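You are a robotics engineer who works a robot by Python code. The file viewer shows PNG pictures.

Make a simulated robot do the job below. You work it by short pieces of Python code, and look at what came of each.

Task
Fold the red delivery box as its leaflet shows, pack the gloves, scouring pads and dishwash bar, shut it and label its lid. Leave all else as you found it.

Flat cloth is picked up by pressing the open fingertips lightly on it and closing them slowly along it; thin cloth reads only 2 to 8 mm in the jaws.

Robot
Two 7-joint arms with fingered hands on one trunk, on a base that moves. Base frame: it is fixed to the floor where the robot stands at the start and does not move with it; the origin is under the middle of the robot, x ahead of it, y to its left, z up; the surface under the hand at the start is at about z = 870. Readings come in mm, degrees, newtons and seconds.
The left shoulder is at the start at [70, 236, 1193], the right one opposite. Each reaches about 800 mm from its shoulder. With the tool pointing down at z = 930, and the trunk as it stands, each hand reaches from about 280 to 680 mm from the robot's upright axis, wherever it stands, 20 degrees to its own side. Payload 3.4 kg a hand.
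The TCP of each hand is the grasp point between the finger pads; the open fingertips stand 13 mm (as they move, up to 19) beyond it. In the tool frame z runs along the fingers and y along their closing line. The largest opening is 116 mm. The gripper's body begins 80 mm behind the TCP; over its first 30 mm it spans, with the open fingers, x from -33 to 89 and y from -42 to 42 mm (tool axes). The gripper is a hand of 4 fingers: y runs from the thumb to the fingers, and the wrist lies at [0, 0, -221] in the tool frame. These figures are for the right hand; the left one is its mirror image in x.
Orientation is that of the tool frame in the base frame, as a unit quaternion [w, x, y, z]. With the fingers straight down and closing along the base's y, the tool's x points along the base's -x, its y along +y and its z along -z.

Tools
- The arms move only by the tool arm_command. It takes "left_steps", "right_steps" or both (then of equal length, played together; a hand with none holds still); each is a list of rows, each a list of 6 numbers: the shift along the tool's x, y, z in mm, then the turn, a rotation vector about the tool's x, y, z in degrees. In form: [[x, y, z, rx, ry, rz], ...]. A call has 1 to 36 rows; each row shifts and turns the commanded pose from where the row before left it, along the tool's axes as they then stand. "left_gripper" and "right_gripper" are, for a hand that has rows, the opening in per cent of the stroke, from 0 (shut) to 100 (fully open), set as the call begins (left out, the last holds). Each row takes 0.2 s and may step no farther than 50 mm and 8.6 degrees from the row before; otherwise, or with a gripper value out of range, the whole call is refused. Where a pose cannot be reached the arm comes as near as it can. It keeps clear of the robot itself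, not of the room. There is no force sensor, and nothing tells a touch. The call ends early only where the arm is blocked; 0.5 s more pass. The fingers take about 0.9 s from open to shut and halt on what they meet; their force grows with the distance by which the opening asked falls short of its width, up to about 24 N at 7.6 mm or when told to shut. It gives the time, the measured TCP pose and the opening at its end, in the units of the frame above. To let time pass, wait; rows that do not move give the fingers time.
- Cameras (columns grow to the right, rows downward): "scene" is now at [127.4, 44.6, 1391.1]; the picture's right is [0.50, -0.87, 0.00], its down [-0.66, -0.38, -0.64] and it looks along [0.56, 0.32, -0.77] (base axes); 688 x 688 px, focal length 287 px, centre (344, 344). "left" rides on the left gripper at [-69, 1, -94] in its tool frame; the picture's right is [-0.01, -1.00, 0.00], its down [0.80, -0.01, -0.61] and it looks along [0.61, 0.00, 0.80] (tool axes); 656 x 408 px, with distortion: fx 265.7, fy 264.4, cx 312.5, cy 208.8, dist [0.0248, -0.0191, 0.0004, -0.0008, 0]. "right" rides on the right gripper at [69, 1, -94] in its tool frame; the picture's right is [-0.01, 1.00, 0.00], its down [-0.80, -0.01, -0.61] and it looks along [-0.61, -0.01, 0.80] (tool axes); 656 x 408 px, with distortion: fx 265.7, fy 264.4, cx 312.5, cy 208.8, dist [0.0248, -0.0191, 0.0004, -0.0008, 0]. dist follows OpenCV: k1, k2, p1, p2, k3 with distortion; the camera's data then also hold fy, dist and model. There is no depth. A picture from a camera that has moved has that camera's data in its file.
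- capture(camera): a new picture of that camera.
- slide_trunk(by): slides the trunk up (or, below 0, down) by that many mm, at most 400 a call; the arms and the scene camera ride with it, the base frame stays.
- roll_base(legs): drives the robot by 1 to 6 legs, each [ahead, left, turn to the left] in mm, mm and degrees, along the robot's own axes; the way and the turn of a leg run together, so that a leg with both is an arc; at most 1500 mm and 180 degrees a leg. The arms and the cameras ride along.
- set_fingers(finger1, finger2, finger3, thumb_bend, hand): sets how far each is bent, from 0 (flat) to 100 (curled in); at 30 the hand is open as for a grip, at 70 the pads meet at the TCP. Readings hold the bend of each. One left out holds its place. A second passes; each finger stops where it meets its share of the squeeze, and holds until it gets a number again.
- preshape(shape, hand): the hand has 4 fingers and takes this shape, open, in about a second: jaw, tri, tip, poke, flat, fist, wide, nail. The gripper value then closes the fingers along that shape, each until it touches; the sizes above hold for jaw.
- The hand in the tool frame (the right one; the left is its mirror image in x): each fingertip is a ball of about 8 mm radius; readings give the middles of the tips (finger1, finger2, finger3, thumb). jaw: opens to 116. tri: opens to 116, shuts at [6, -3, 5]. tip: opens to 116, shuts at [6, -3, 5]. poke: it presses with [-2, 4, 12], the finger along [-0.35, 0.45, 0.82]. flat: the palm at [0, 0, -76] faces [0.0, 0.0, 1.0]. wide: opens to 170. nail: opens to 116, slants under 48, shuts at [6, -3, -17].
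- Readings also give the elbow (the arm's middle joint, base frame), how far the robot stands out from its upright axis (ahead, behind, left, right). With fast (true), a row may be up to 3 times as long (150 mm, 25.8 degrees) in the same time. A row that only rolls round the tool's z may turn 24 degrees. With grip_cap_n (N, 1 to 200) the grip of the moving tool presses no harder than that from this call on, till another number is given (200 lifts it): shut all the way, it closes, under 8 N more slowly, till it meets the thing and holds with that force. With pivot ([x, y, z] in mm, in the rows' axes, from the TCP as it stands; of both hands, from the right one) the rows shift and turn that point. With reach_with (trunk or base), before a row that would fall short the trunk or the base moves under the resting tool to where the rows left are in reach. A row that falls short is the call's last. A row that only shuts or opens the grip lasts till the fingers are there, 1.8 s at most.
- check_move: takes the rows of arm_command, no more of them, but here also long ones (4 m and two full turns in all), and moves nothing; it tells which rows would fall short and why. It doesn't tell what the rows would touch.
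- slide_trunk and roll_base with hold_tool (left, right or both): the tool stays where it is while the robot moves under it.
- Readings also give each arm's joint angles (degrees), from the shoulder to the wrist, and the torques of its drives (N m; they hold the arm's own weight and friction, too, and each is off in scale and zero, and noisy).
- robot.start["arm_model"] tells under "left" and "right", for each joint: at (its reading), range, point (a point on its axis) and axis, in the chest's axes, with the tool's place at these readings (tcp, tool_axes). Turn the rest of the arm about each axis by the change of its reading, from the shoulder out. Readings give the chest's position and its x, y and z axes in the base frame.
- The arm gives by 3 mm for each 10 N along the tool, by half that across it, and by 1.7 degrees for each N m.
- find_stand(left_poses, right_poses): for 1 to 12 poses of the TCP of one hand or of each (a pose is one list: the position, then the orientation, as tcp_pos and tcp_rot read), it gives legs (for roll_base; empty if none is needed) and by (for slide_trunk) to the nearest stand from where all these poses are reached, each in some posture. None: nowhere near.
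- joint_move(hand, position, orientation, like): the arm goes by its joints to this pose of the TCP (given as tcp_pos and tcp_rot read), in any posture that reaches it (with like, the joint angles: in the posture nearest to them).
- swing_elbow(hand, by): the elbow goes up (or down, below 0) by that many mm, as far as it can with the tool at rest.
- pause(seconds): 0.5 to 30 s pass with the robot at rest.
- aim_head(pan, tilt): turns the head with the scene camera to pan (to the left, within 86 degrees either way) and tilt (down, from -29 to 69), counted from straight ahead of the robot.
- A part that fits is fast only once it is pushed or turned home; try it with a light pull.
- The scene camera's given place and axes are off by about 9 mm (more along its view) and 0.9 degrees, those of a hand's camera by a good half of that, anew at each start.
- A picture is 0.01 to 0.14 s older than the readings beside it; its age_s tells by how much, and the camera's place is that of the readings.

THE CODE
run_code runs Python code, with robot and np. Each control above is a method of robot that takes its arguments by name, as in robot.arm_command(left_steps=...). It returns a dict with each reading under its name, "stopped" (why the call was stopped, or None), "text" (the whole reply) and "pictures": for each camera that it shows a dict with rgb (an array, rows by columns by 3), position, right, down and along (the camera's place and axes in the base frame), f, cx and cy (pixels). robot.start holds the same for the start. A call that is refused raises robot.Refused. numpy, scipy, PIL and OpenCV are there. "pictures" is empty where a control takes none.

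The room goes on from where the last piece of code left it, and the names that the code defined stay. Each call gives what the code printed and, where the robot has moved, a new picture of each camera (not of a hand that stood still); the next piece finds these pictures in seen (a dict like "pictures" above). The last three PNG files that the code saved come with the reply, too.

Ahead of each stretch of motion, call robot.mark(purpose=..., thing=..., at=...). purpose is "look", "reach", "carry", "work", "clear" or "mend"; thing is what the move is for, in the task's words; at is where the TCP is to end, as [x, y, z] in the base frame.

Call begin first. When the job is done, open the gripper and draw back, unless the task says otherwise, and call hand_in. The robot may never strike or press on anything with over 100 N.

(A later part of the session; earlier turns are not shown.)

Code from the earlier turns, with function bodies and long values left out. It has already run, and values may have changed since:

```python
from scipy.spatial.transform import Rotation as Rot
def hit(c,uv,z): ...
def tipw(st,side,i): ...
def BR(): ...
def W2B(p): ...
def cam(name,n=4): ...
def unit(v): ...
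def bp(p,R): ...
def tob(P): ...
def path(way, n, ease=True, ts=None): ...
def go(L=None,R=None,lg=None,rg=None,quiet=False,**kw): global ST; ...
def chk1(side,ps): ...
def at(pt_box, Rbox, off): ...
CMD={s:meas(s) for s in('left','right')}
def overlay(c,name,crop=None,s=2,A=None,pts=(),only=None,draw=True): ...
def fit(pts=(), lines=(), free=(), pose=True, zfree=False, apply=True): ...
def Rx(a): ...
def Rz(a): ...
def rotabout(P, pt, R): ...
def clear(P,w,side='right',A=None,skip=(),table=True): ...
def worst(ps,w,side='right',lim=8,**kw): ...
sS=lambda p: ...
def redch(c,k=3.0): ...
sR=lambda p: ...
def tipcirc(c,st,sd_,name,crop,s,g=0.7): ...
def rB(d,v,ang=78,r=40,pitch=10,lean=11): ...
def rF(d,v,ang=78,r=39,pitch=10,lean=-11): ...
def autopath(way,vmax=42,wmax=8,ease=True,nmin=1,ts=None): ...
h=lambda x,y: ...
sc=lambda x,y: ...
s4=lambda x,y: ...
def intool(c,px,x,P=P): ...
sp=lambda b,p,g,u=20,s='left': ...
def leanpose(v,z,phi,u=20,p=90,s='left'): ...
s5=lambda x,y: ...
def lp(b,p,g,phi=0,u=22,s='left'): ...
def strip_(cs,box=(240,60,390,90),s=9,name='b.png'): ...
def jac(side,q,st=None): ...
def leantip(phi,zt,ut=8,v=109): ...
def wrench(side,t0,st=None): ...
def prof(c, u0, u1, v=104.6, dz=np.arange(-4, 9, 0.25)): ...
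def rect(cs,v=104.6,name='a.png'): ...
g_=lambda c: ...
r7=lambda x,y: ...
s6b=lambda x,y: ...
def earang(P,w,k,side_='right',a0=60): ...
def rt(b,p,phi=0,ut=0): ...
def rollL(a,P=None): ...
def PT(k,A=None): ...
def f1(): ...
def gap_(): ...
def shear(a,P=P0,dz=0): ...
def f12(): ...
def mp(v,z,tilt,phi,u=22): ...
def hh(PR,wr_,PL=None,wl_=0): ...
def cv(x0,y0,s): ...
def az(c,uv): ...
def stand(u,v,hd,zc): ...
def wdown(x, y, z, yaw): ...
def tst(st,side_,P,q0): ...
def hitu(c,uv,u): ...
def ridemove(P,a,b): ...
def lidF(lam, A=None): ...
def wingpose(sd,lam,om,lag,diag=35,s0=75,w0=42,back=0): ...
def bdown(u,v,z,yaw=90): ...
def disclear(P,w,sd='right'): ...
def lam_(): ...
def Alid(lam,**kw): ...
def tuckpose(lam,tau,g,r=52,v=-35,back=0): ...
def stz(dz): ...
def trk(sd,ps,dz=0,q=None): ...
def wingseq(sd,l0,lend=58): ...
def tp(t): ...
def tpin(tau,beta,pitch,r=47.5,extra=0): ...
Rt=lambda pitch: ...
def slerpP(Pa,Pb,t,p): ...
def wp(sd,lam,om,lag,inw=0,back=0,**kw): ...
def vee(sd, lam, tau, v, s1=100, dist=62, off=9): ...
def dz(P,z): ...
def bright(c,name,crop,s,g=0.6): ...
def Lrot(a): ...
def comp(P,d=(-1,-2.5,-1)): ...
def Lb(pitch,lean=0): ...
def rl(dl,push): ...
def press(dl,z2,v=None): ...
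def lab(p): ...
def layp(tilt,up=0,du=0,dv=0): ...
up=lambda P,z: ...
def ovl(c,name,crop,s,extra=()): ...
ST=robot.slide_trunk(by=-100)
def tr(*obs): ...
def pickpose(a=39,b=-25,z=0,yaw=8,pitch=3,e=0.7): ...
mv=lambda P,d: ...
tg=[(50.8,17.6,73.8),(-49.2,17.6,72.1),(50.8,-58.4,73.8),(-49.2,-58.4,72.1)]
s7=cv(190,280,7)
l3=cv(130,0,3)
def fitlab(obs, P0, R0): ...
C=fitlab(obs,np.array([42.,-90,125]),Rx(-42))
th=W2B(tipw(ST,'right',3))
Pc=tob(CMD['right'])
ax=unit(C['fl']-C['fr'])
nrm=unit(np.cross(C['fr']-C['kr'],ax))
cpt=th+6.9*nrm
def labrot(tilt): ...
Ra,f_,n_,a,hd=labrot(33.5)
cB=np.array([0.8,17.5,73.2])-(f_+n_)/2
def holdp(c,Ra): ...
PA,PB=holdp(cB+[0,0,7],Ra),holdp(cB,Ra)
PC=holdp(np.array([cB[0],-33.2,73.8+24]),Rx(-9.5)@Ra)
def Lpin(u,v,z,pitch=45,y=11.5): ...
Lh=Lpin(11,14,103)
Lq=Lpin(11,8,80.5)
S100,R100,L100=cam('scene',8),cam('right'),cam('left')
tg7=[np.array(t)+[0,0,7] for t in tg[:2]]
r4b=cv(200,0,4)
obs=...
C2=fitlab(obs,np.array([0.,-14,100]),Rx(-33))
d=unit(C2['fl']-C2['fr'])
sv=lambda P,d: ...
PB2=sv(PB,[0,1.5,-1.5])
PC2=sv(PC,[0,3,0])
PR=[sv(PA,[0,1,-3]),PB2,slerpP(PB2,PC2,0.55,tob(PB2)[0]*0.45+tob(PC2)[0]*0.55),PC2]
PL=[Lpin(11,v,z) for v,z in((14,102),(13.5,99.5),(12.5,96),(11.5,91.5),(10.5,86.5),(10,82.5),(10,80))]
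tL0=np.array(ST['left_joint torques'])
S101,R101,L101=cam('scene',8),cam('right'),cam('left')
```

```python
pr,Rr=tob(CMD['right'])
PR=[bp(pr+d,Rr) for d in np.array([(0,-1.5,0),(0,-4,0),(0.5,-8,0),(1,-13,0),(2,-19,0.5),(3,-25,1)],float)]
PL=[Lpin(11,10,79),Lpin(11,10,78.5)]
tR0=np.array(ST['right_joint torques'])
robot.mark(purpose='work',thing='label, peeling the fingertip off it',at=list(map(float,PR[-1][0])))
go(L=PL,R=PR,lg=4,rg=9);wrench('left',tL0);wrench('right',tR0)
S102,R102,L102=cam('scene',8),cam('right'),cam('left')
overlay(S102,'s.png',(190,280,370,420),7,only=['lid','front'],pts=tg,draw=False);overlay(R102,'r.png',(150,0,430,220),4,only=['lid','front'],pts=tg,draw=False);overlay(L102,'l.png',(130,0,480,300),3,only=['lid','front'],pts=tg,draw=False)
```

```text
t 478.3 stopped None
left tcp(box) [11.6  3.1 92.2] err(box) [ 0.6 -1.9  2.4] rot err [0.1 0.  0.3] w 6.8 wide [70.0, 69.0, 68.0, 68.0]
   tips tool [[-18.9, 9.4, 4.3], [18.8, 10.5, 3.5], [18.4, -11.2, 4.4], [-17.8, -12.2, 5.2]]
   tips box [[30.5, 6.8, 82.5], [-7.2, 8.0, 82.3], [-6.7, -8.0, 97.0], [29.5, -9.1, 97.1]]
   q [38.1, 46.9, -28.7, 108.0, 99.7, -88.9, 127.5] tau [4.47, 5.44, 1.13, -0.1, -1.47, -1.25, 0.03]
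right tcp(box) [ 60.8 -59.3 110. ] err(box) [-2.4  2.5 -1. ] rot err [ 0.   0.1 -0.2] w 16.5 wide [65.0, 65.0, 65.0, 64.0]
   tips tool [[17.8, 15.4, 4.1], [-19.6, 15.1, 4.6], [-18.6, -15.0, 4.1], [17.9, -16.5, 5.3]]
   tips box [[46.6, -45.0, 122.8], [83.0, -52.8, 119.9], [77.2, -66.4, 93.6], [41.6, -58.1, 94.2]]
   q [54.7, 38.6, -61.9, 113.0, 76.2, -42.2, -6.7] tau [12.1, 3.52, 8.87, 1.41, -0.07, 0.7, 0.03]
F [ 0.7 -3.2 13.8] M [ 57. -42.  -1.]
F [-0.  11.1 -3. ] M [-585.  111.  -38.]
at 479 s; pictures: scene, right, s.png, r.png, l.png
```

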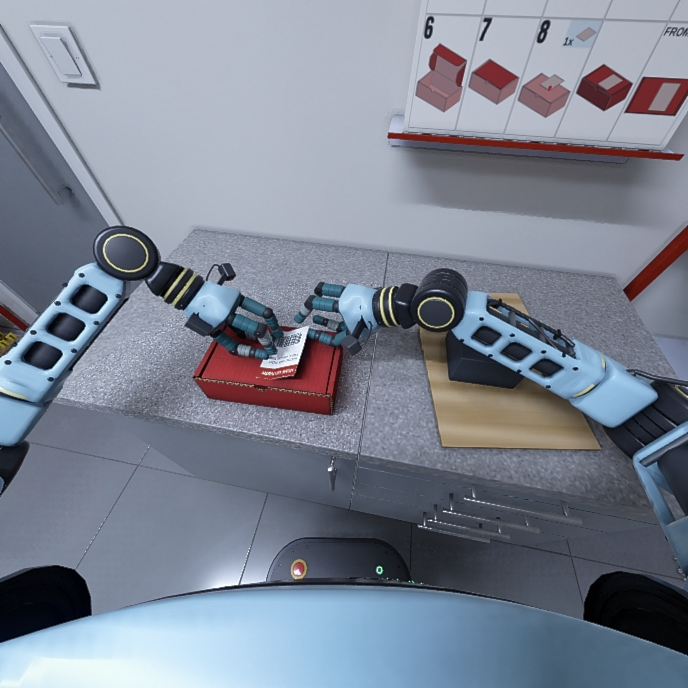

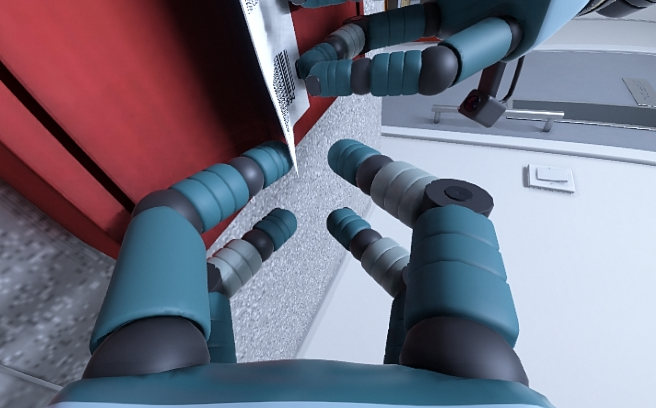

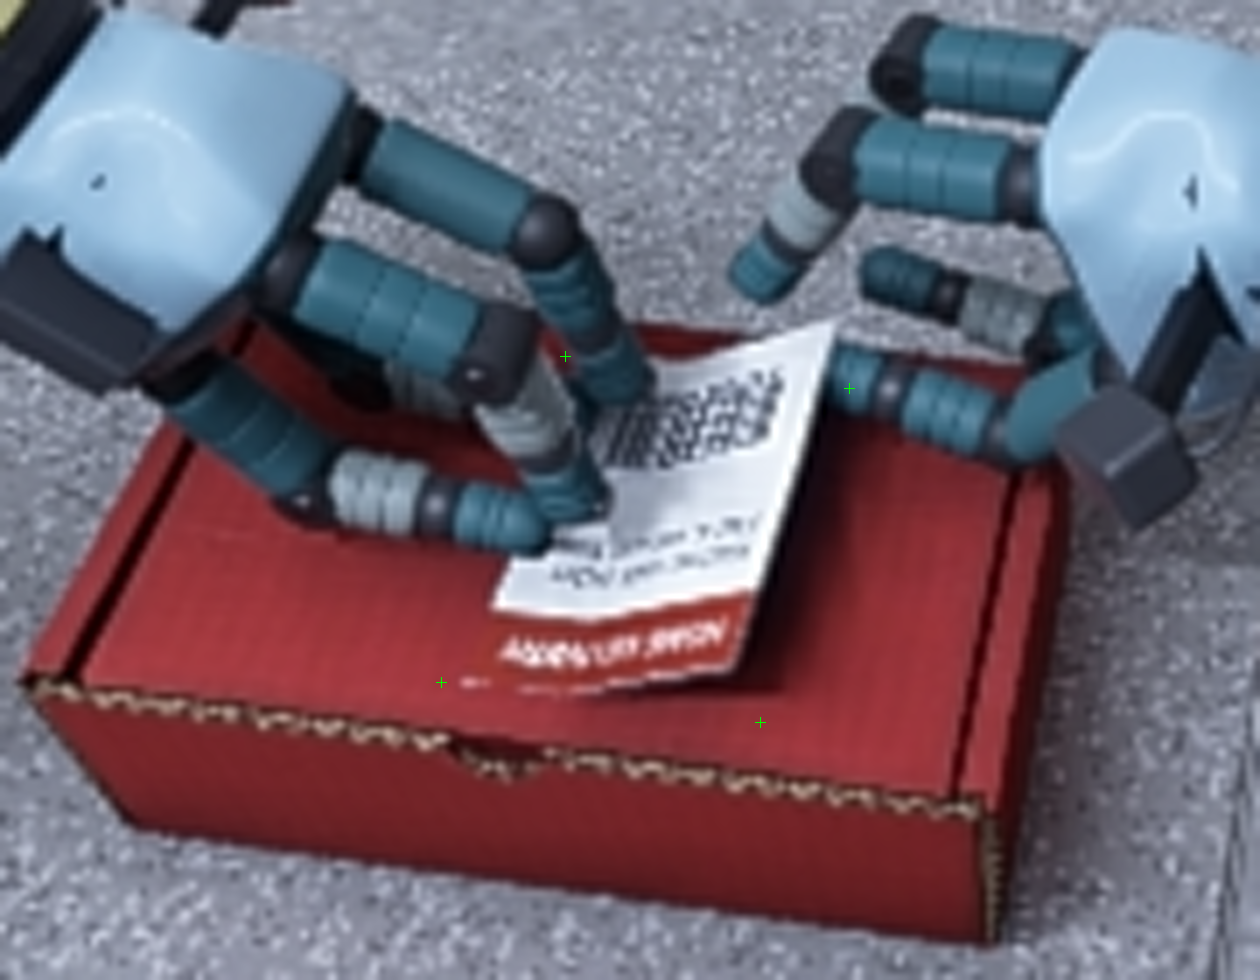

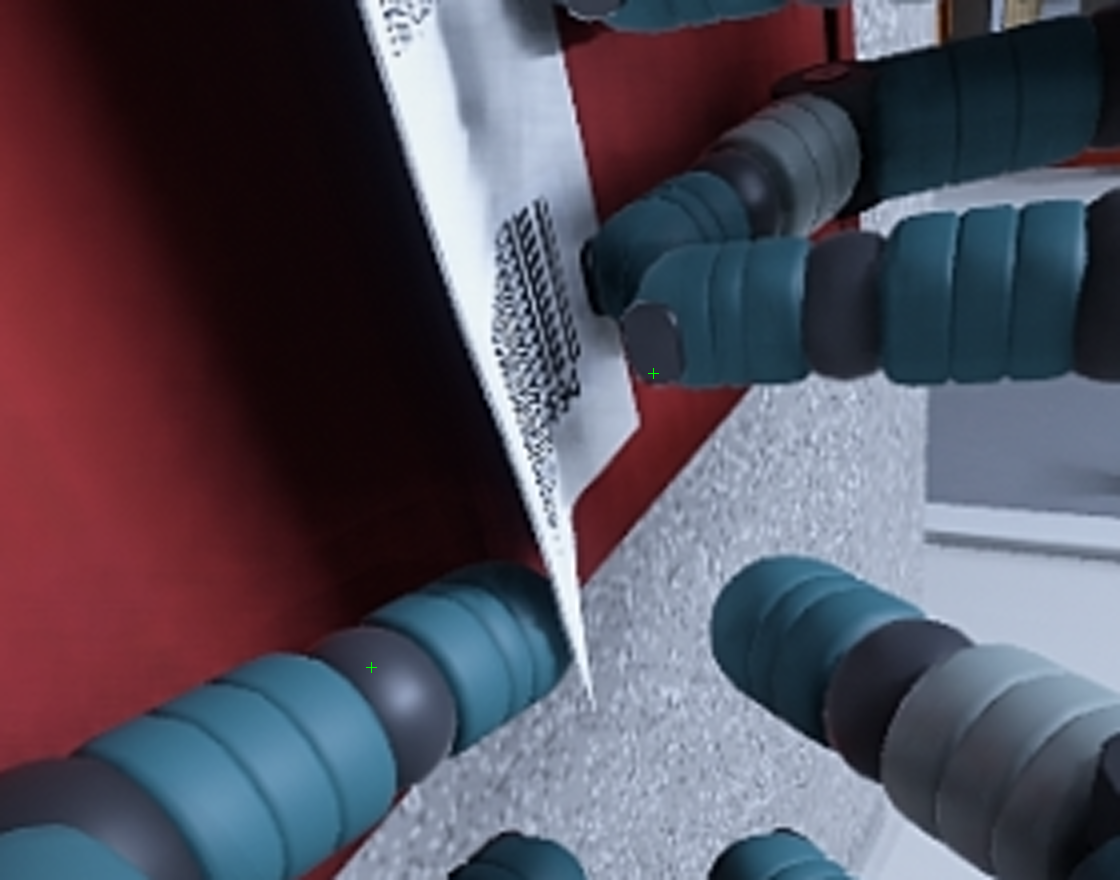

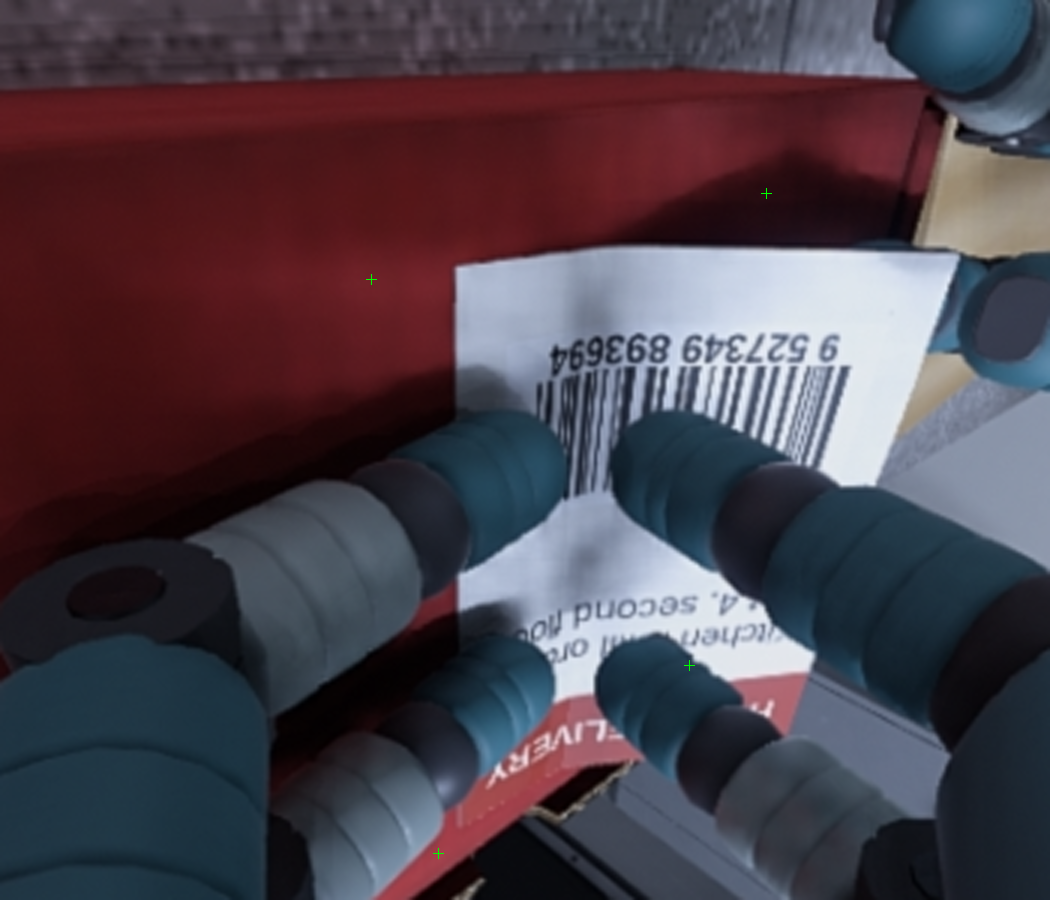

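```python
S102=cam('scene',12);r4c=cv(150,0,4)
pts=[(S102,'lid',(262,102.5,-2),s7(80,681)),(S102,'lid',(262,-102.5,-2),s7(952,797)),(S102,'bottom',(-65.5,-114,-2),s7(997,942)),(S102,'bottom',(-65.5,114,-2),s7(133,825)),(S102,'front',(-137.2,110,-1),s7(34,684)),(S102,'front',(-137.2,-110,-1),s7(985,810)),(L102,'front',(-137.2,-11,-1),l3(565,818)),(L102,'back',(137.2,-110,-2),l3(940,85))]
lines=[(L102,'lid',(137.2,100,-2),(137.2,-100,-2),l3(100,150)),(L102,'lid',(137.2,100,-2),(137.2,-100,-2),l3(600,112))]
fit(pts,lines,free=[])
def onlid(c,uv):
    P=W2B(hit(c,uv,870.2+73));return W2B(hit(c,uv,870.2+73.2+P[0]*0.017)).round(1)
print('fl',onlid(L102,l3(456,267)),onlid(R102,r4c(640,425)),W2B(tr((L102,l3(456,267)),(R102,r4c(640,425)))[0]).round(1))
print('nl',onlid(L102,l3(458,823)),onlid(S102,s7(463,682)),W2B(tr((L102,l3(458,823)),(S102,s7(463,682)))[0]).round(1))
print('band l',onlid(S102,s7(492,606)))
print('fr',W2B(tr((L102,l3(958,254)),(R102,r4c(593,708)),(S102,s7(836,320)))[0]).round(1),'thumb',W2B(tipw(ST,'right',3)).round(1))
print('L tips',[W2B(tipw(ST,'left',i)).round(1) for i in range(4)])
bright(R102,'a.png',(230,100,350,210),10,0.7);bright(S102,'b.png',(245,310,335,390),13,0.9)
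```

```text
shift(box) [ 0.4 -3.8  0. ] turn -0.75 {}
 res [ 1.1 -0.4 -0.3  0.   1.2  2.4  1.9  1.4  1.7  0.9 -0.9  1.4 -1.6  0.5 -0.3 -1.   0.2 -0.4]
{'o': array([518.2, 244.9, 870.2]), 'th': np.float64(-8.268563556853282)}
fl [49.7 10.6 74. ] [55.  14.8 74.1] [51.7 11.7 76.4]
nl [-45.1  16.1  72.4] [-49.2  15.7  72.4] [-48.   15.6  70.9]
band l [-27.9  15.9  72.7]
fr [ 47.4 -54.9 105.8] thumb [ 41.9 -53.8  94.2]
L tips [array([29.9, 11. , 82.5]), array([-7.8, 11.7, 82.3]), array([-7.1, -4.3, 97. ]), array([29.1, -4.9, 97.1])]
at 479 s; pictures: a.png, b.png
```

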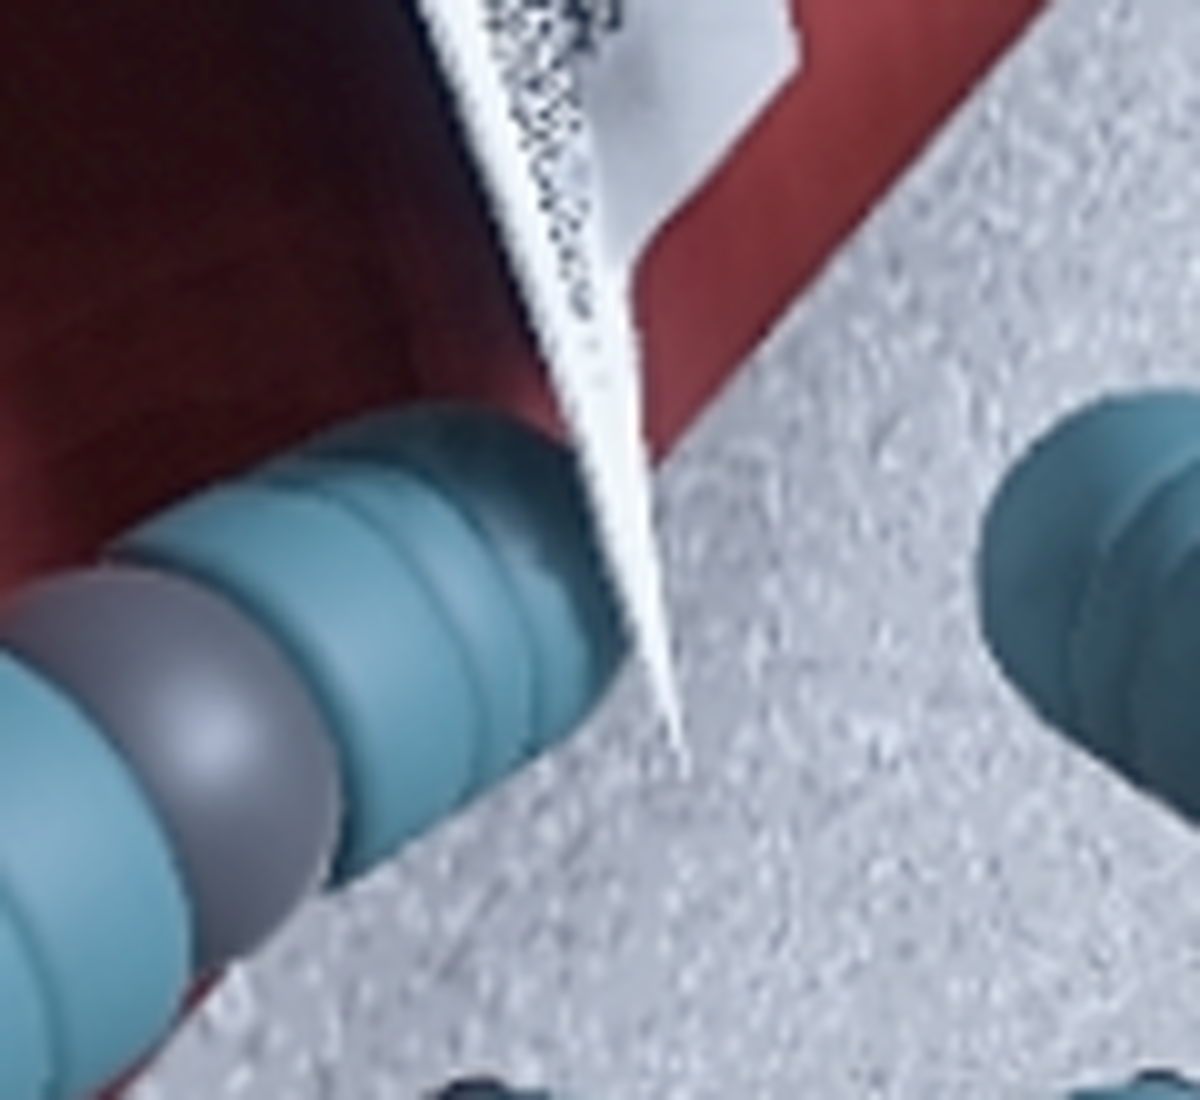

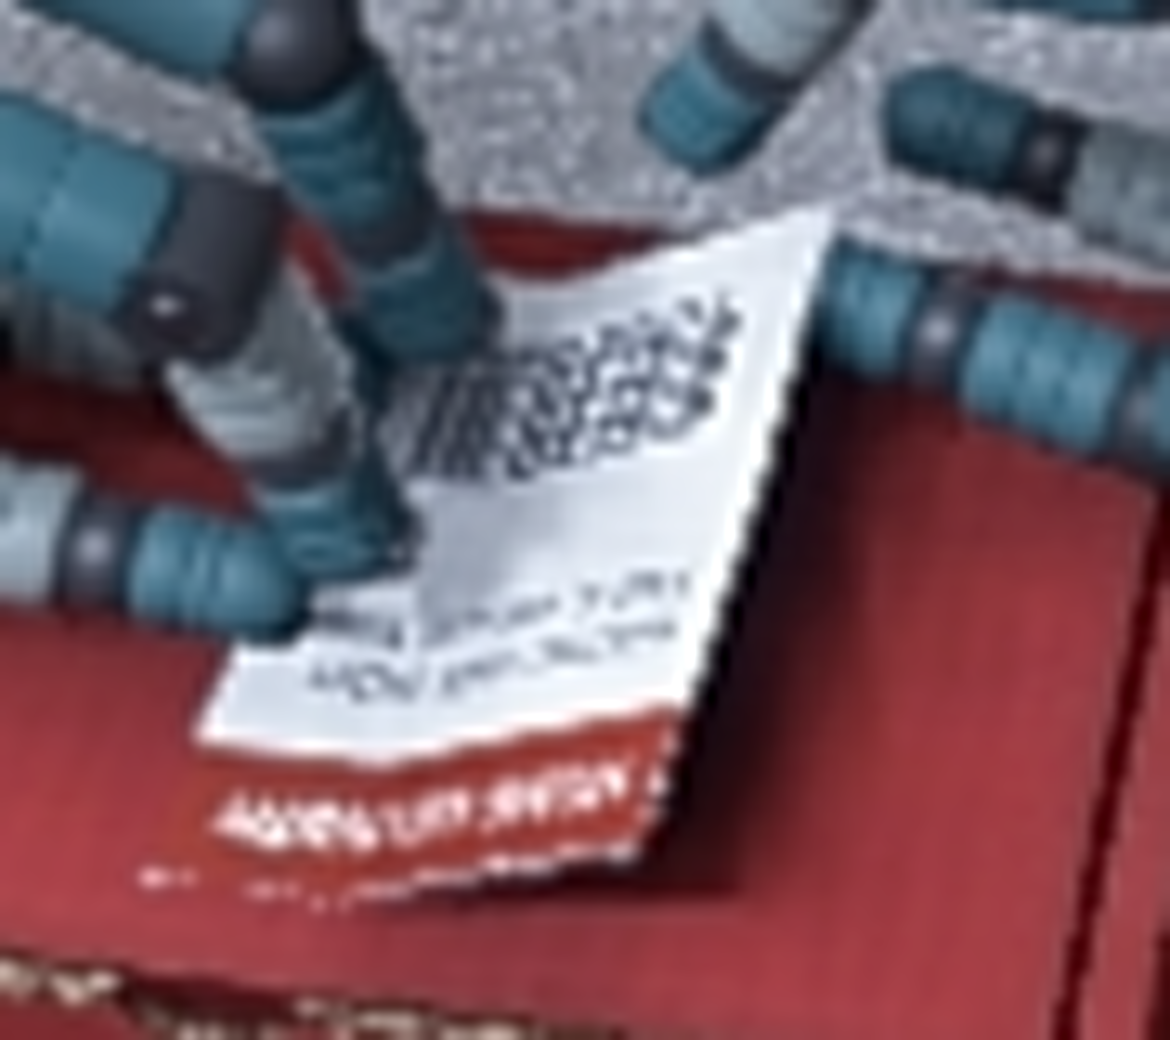

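```python
pl=tob(CMD['left']);tipL=pl[0]+pl[1]@np.array([0,11.5,4.5]);print('cmd tip',tipL)
PL=[Lpin(11,tipL[1]-1,84),Lpin(11,8,90),Lpin(11,2,90),Lpin(11,0,84),Lpin(11,0,80),Lpin(11,0,78.5)]
pr,Rr=tob(CMD['right'])
PR=[CMD['right']]*6+[bp(pr+d,Rr) for d in np.array([(1,-2,0),(3,-6,0),(6,-11,0)],float)]
print([hh(a_,15,b_,7) for a_,b_ in zip(PR,PL)])
robot.mark(purpose='work',thing='label, pressing it on and peeling the fingertip off',at=list(map(float,PR[-1][0])))
go(L=PL,R=PR,lg=4,rg=9);wrench('left',tL0)
S103,R103,L103=cam('scene',8),cam('right'),cam('left')
overlay(S103,'s.png',(190,280,370,420),7,only=['lid','front'],pts=tg,draw=False);overlay(R103,'r.png',(150,0,430,220),4,only=['lid','front'],pts=tg,draw=False);overlay(L103,'l.png',(130,0,480,300),3,only=['lid','front'],pts=tg,draw=False)
```

```text
cmd tip [10.4 13.9 78.5]
[29, 24, 19, 18, 18, 18]
t 481.0 stopped None
left tcp(box) [ 9.8 -3.4 91.3] err(box) [-1.2  1.6  1.5] rot err [ 0.7 -0.1  0.8] w 7.1 wide [70.0, 69.0, 68.0, 68.0]
   tips tool [[-18.9, 9.4, 4.3], [18.8, 10.5, 3.5], [18.4, -11.2, 4.4], [-17.8, -12.2, 5.2]]
   tips box [[28.6, 0.6, 81.7], [-9.1, 1.5, 81.4], [-8.5, -14.7, 95.9], [27.7, -15.5, 96.1]]
   q [39.2, 45.5, -30.1, 108.4, 98.4, -88.8, 129.0] tau [4.74, 2.02, 0.51, 1.28, -0.37, -0.43, 0.07]
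right tcp(box) [ 68.5 -68.1 111.2] err(box) [-1.   0.1  0.2] rot err [-0.1  0.1 -0.1] w 16.7 wide [65.0, 65.0, 65.0, 64.0]
   tips tool [[17.8, 15.4, 4.1], [-19.6, 15.1, 4.6], [-18.6, -15.0, 4.1], [18.4, -16.9, 3.8]]
   tips box [[54.0, -54.0, 124.0], [90.6, -61.3, 121.1], [85.0, -75.0, 94.9], [48.5, -68.6, 95.7]]
   q [54.5, 40.6, -60.7, 112.7, 79.9, -42.4, -10.1] tau [10.43, 2.03, 6.81, 2.32, 0.17, 0.57, 0.1]
F [-2.   5.2 12.3] M [ -94. -481.  370.]
at 481 s; pictures: scene, right, left, s.png, r.png, l.png
```

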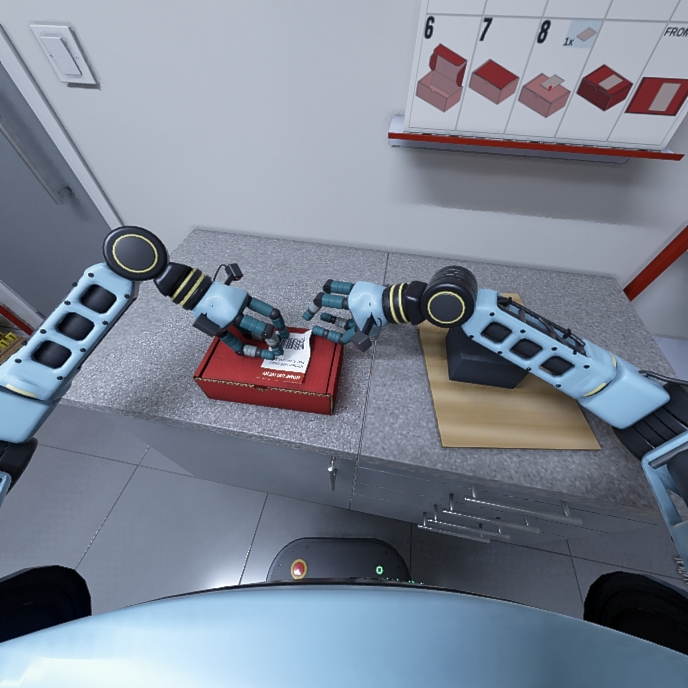

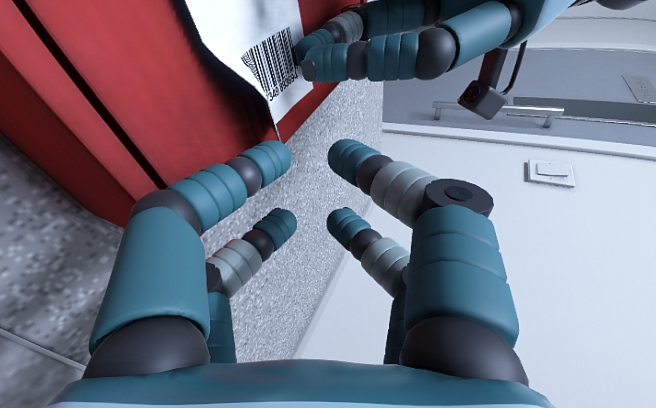

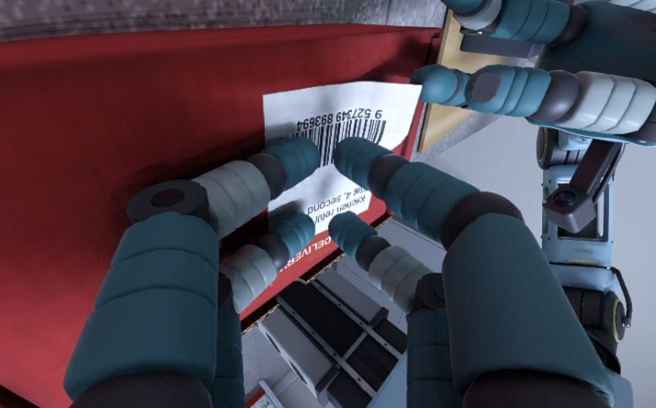

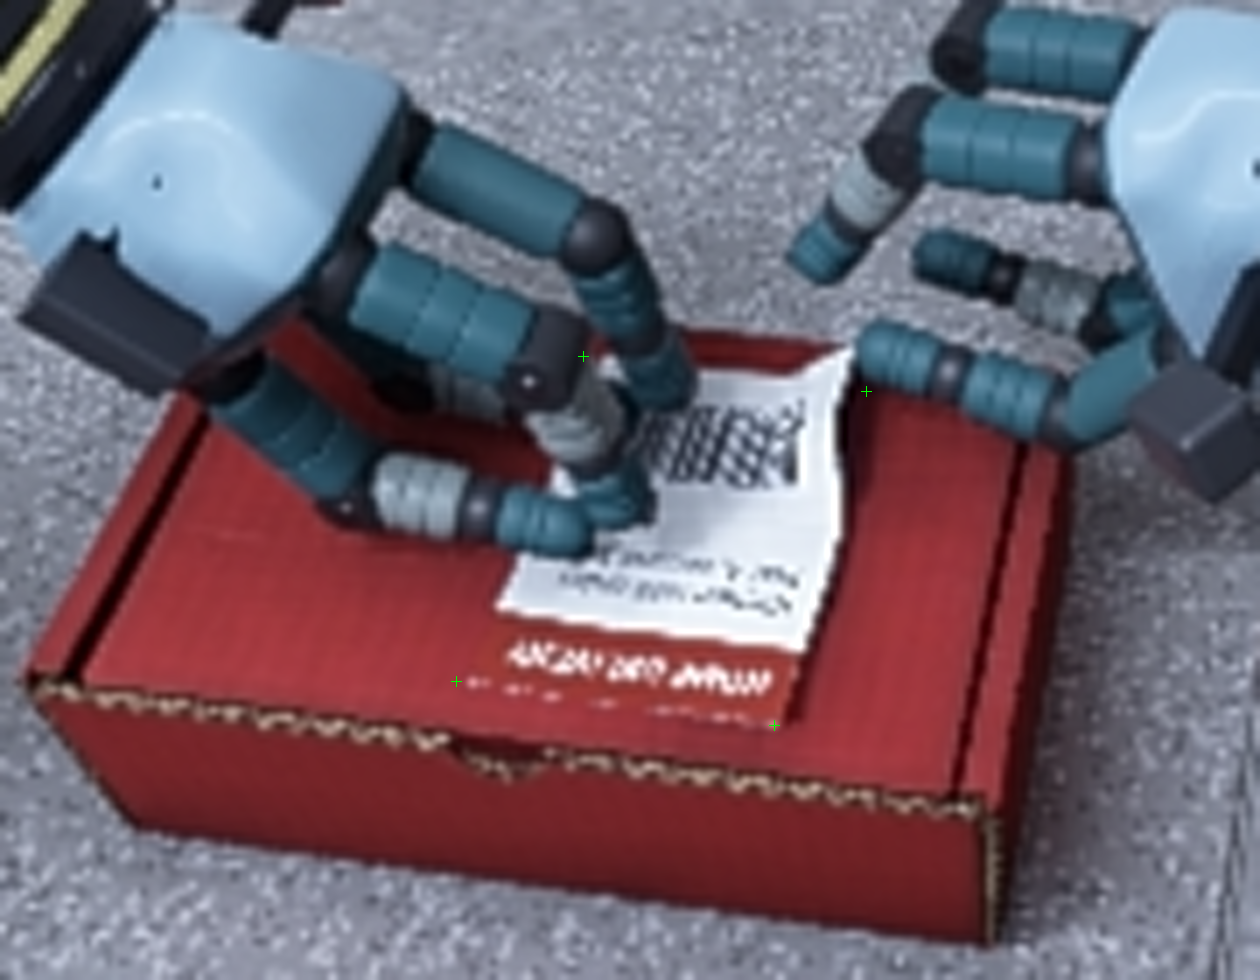

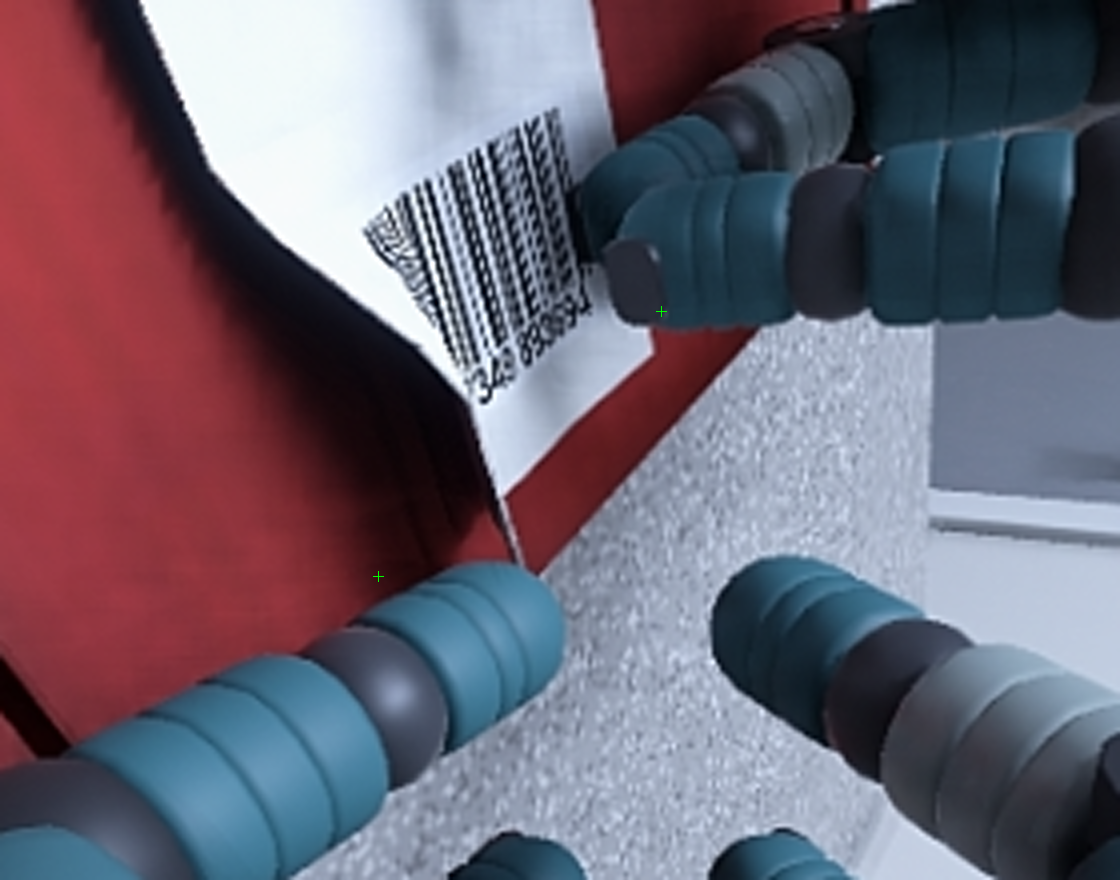

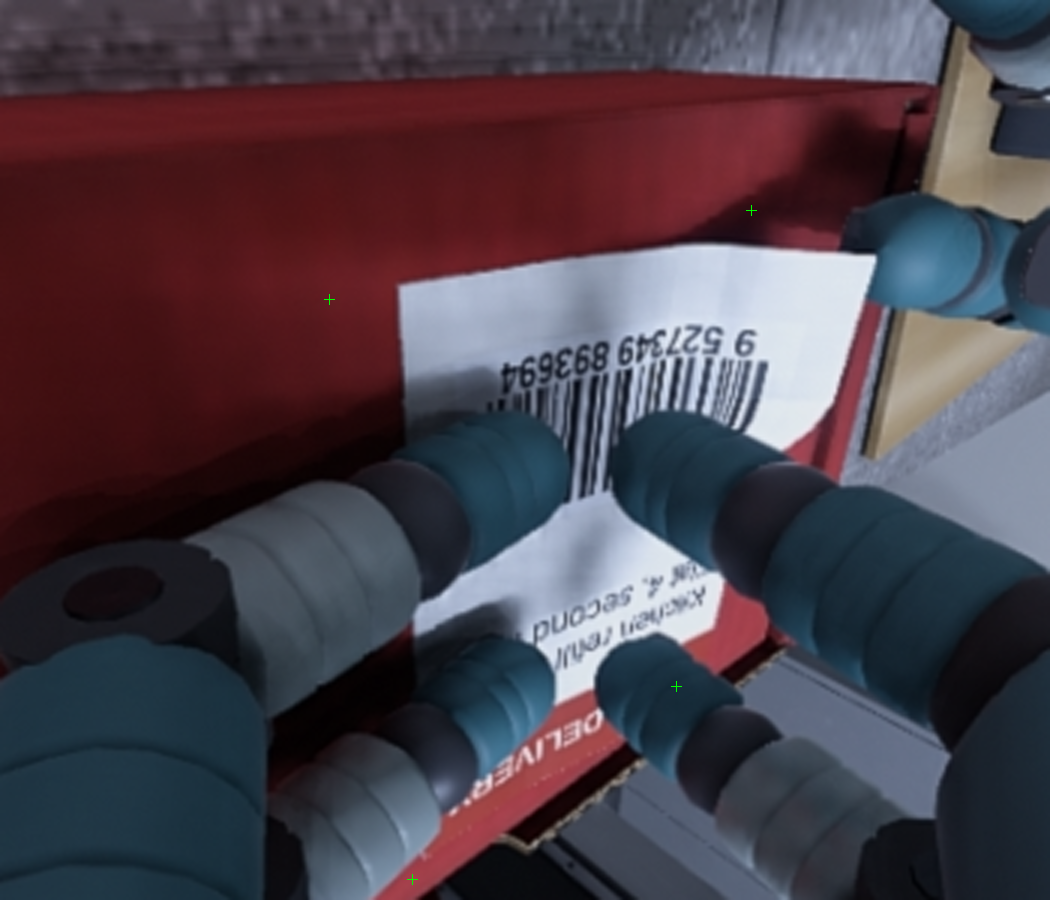

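```python
pr,Rr=tob(CMD['right'])
Rend=bp(pr+[-20,-135,95],Rr)
PR=[bp(pr+d,Rr) for d in np.array([(3,-5,0),(6,-13,0),(8,-25,3)],float)]
PR+=autopath([PR[-1],bp(pr+[5,-60,30],Rr),Rend],vmax=36)
worst(PR,16,'right',lim=9);print([disclear(P,16) for P in PR],chk1('right',PR))
robot.mark(purpose='clear',thing='label',at=list(map(float,Rend[0])))
go(R=PR,rg=9)
S104,R104,L104=cam('scene',8),cam('right'),cam('left')
overlay(S104,'s.png',(190,280,370,420),7,only=['lid','front'],pts=tg,draw=False);overlay(R104,'r.png',(0,0,430,270),3,only=['lid','front'],pts=tg,draw=False);overlay(L104,'l.png',(130,0,480,300),3,only=['lid','front'],pts=tg,draw=False)
```

```text
0 [ 73. -73. 111.] {'outR': 9, 'stripR': 8}
1 [ 76. -81. 111.] {}
2 [ 78. -93. 114.] {}
3 [  77. -104.  122.] {}
4 [  75. -125.  138.] {}
5 [  70. -150.  159.] {}
6 [  62. -175.  180.] {}
7 [  54. -194.  197.] {}
8 [  50. -203.  206.] {}
[86, 83, 82, 88, 100, 104, 110, 111, 113] every row is in reach
t 484.4 stopped None
left tcp(box) [10.5 -3.9 91.5] err(box) [-0.5  1.   1.7] rot err [ 0.6 -0.2  0.7] w 8.0 wide [68.0, 67.0, 68.0, 68.0]
   tips tool [[-18.1, 11.3, 4.0], [18.7, 12.4, 3.6], [18.4, -11.2, 4.4], [-17.8, -12.2, 5.2]]
   tips box [[28.6, 1.6, 80.8], [-8.2, 2.2, 80.2], [-7.7, -15.2, 96.1], [28.5, -16.1, 96.4]]
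   q [39.3, 45.4, -30.1, 108.3, 98.4, -88.8, 128.9] tau [3.34, 3.33, -0.53, 0.28, -1.08, -0.94, 0.1]
right tcp(box) [  46.8 -203.3  203.9] err(box) [-2.7 -0.1 -2.1] rot err [-0.1  0.1 -0.1] w 16.7 wide [65.0, 65.0, 65.0, 64.0]
   tips tool [[17.8, 15.4, 4.1], [-19.6, 15.1, 4.6], [-18.6, -15.0, 4.1], [18.4, -16.9, 3.8]]
   tips box [[32.3, -189.2, 216.7], [68.9, -196.5, 213.8], [63.3, -210.2, 187.6], [26.8, -203.8, 188.4]]
   q [53.2, 68.0, -42.7, 125.5, 110.7, -49.8, -22.2] tau [8.41, 3.77, 6.59, 0.36, 0.31, 0.51, 0.06]
at 484 s; pictures: scene, right, s.png, r.png, l.png
```

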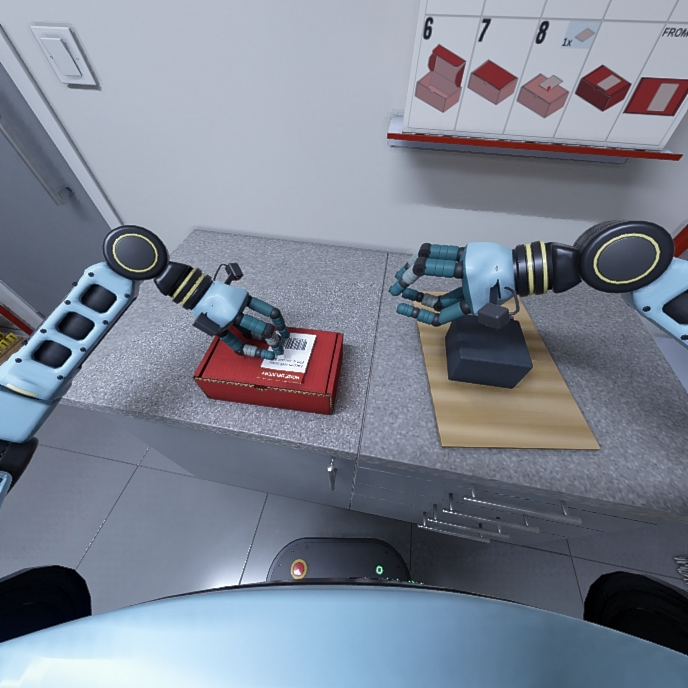

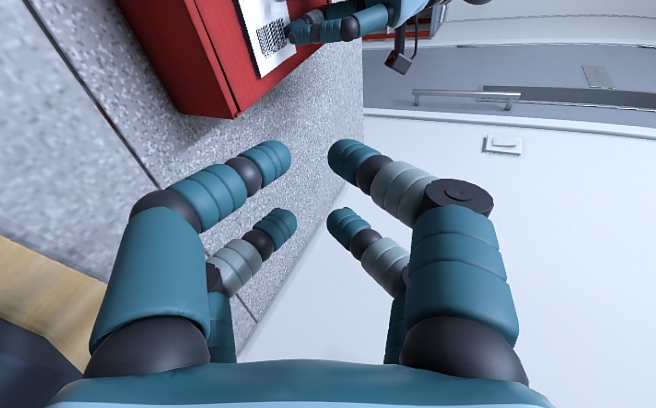

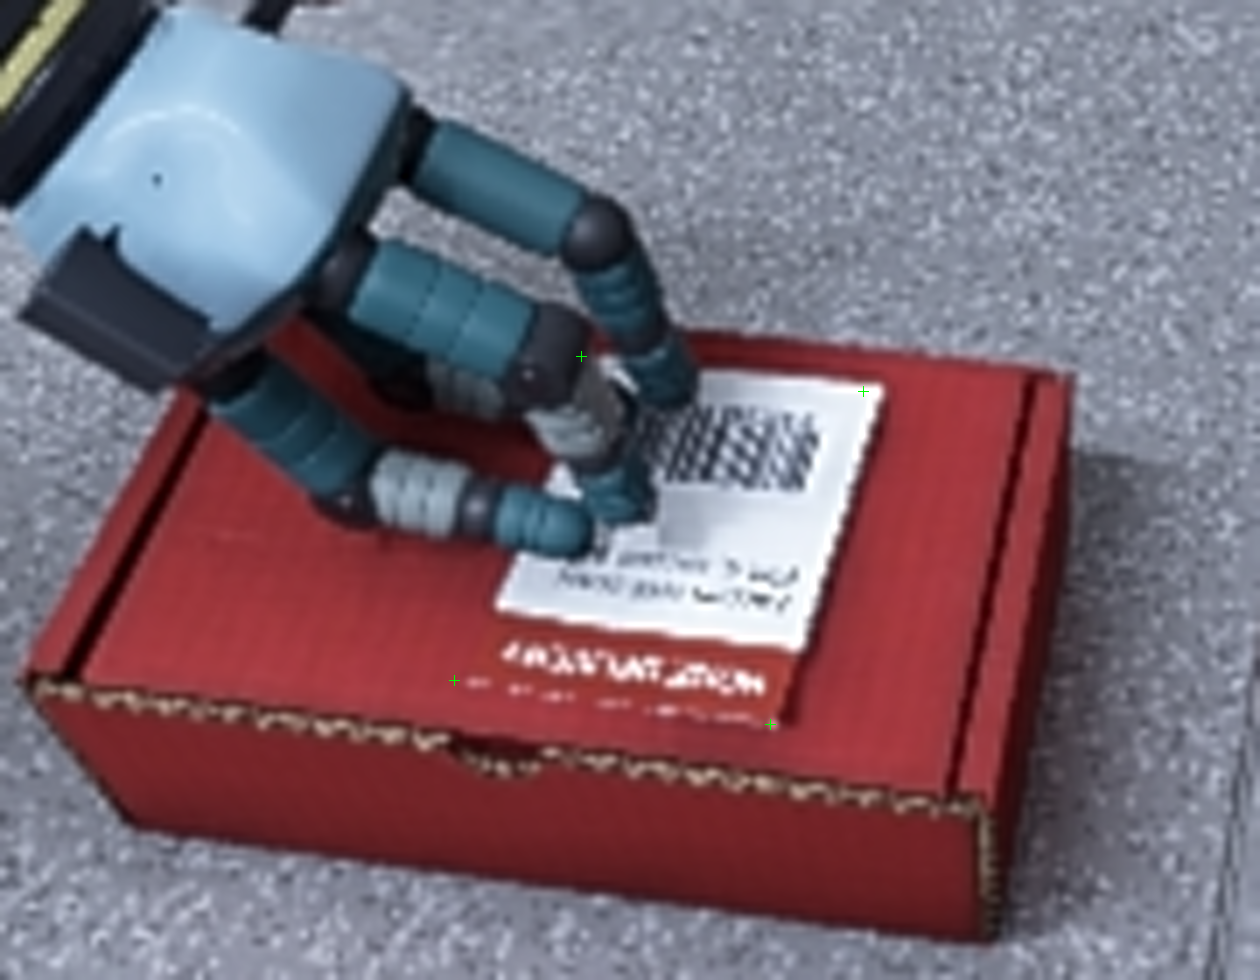

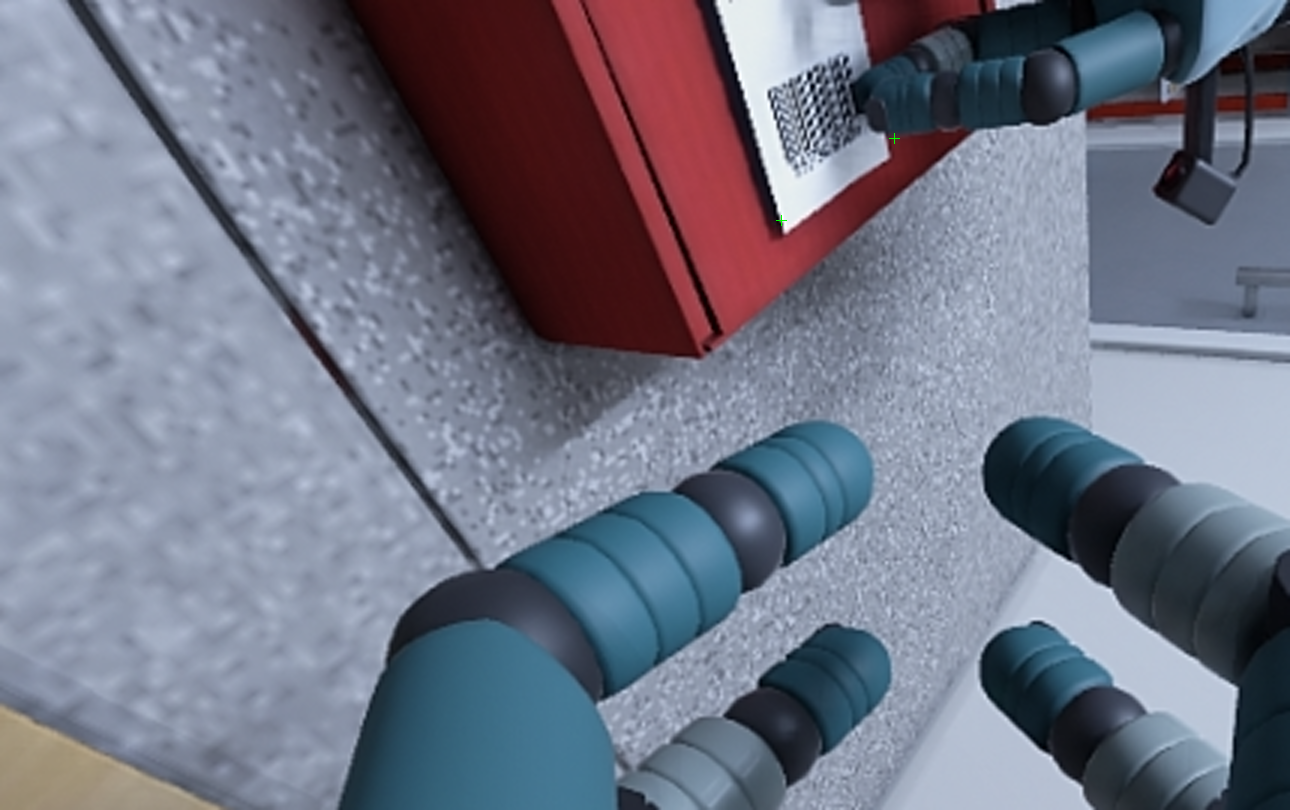

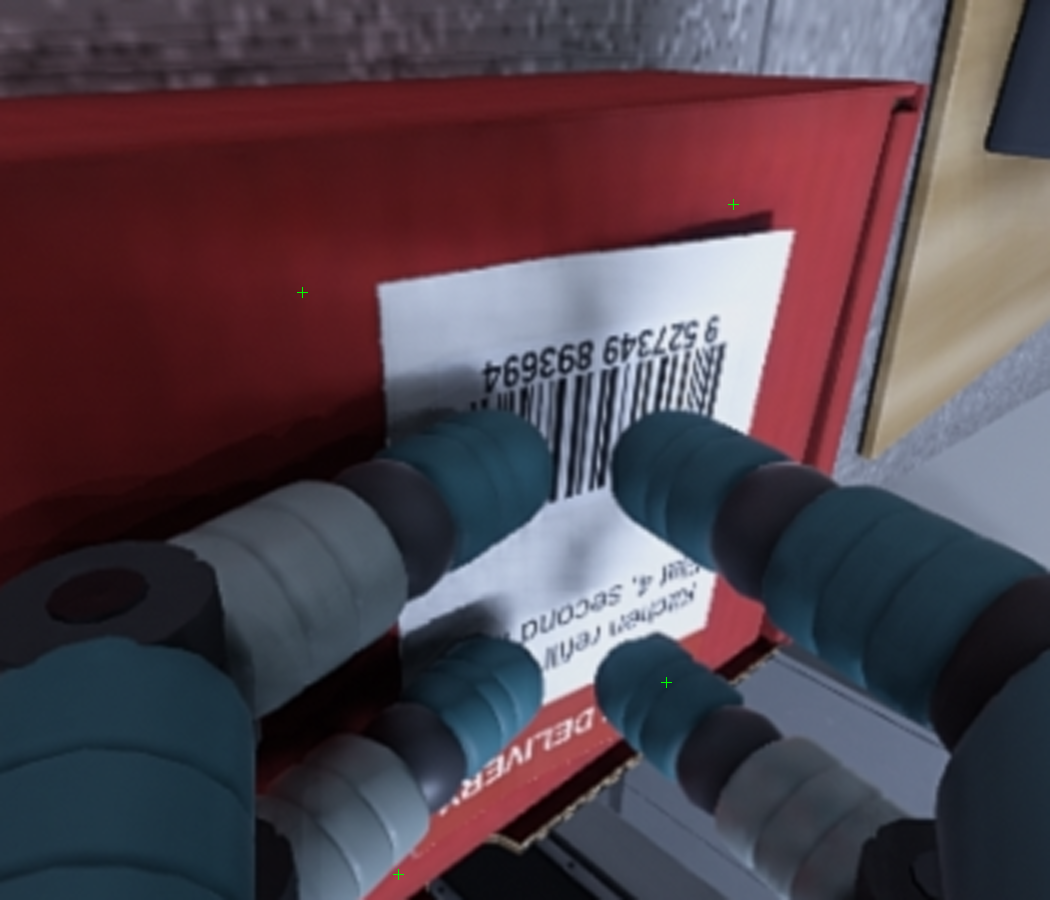

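```python
spots=[(16,-26),(16,-51),(-13,-51),(-13,-25),(-13,1)]
prev=np.array([11.,0]);PL=[]
for sp in spots:
    sp=np.array(sp,float);zp=78.2+0.017*(sp[0]-11)
    for t,z in((0.0,86),(0.35,93),(0.85,92),(1,85),(1,80),(1,zp),(1,zp)):
        u,v=prev+(sp-prev)*t;PL.append(Lpin(u,v,z))
    prev=sp
print(len(PL),chk1('left',PL),min(hh(CMD['right'],16,P,7) for P in PL))
robot.mark(purpose='work',thing='label, pressing it on the lid',at=list(map(float,PL[13][0])))
go(L=PL[:14],lg=4);wrench('left',tL0)
S105,R105,L105=cam('scene',8),cam('right'),cam('left')
overlay(S105,'s.png',(190,280,370,420),7,only=['lid','front'],pts=tg,draw=False);overlay(R105,'r.png',(130,0,430,160),4,only=['lid','front'],pts=tg,draw=False);overlay(L105,'l.png',(30,0,480,300),3,only=['lid','front'],pts=tg,draw=False)
```

```text
35 every row is in reach 125
t 487.8 stopped None
left tcp(box) [ 15.8 -55.6  91.8] err(box) [-0.2  0.3  2.2] rot err [0.6 0.  0.7] w 6.2 wide [70.0, 70.0, 68.0, 68.0]
   tips tool [[-19.3, 7.8, 3.8], [18.3, 9.2, 3.9], [18.4, -11.2, 4.4], [-17.8, -12.2, 5.2]]
   tips box [[35.1, -52.5, 83.6], [-2.5, -52.0, 82.6], [-2.4, -66.9, 96.5], [33.8, -67.8, 96.6]]
   q [42.4, 38.8, -35.4, 108.9, 93.1, -86.7, 135.0] tau [5.55, 1.95, 0.87, 1.29, -0.21, -0.44, 0.03]
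right tcp(box) [  47.8 -202.6  204.3] err(box) [-1.7  0.6 -1.7] rot err [-0.1  0.1 -0.1] w 16.7 wide [65.0, 65.0, 65.0, 64.0]
   tips tool [[17.8, 15.4, 4.1], [-19.6, 15.1, 4.6], [-18.6, -15.0, 4.1], [18.4, -16.9, 3.8]]
   tips box [[33.4, -188.6, 217.1], [69.9, -195.8, 214.2], [64.3, -209.6, 188.0], [27.8, -203.2, 188.8]]
   q [53.1, 68.1, -42.6, 125.6, 110.7, -49.7, -22.1] tau [8.38, 3.75, 6.45, 0.25, 0.33, 0.48, 0.06]
F [-2.7  6.3 10.2] M [-489. -568.  505.]
at 488 s; pictures: scene, left, s.png, r.png, l.png
```

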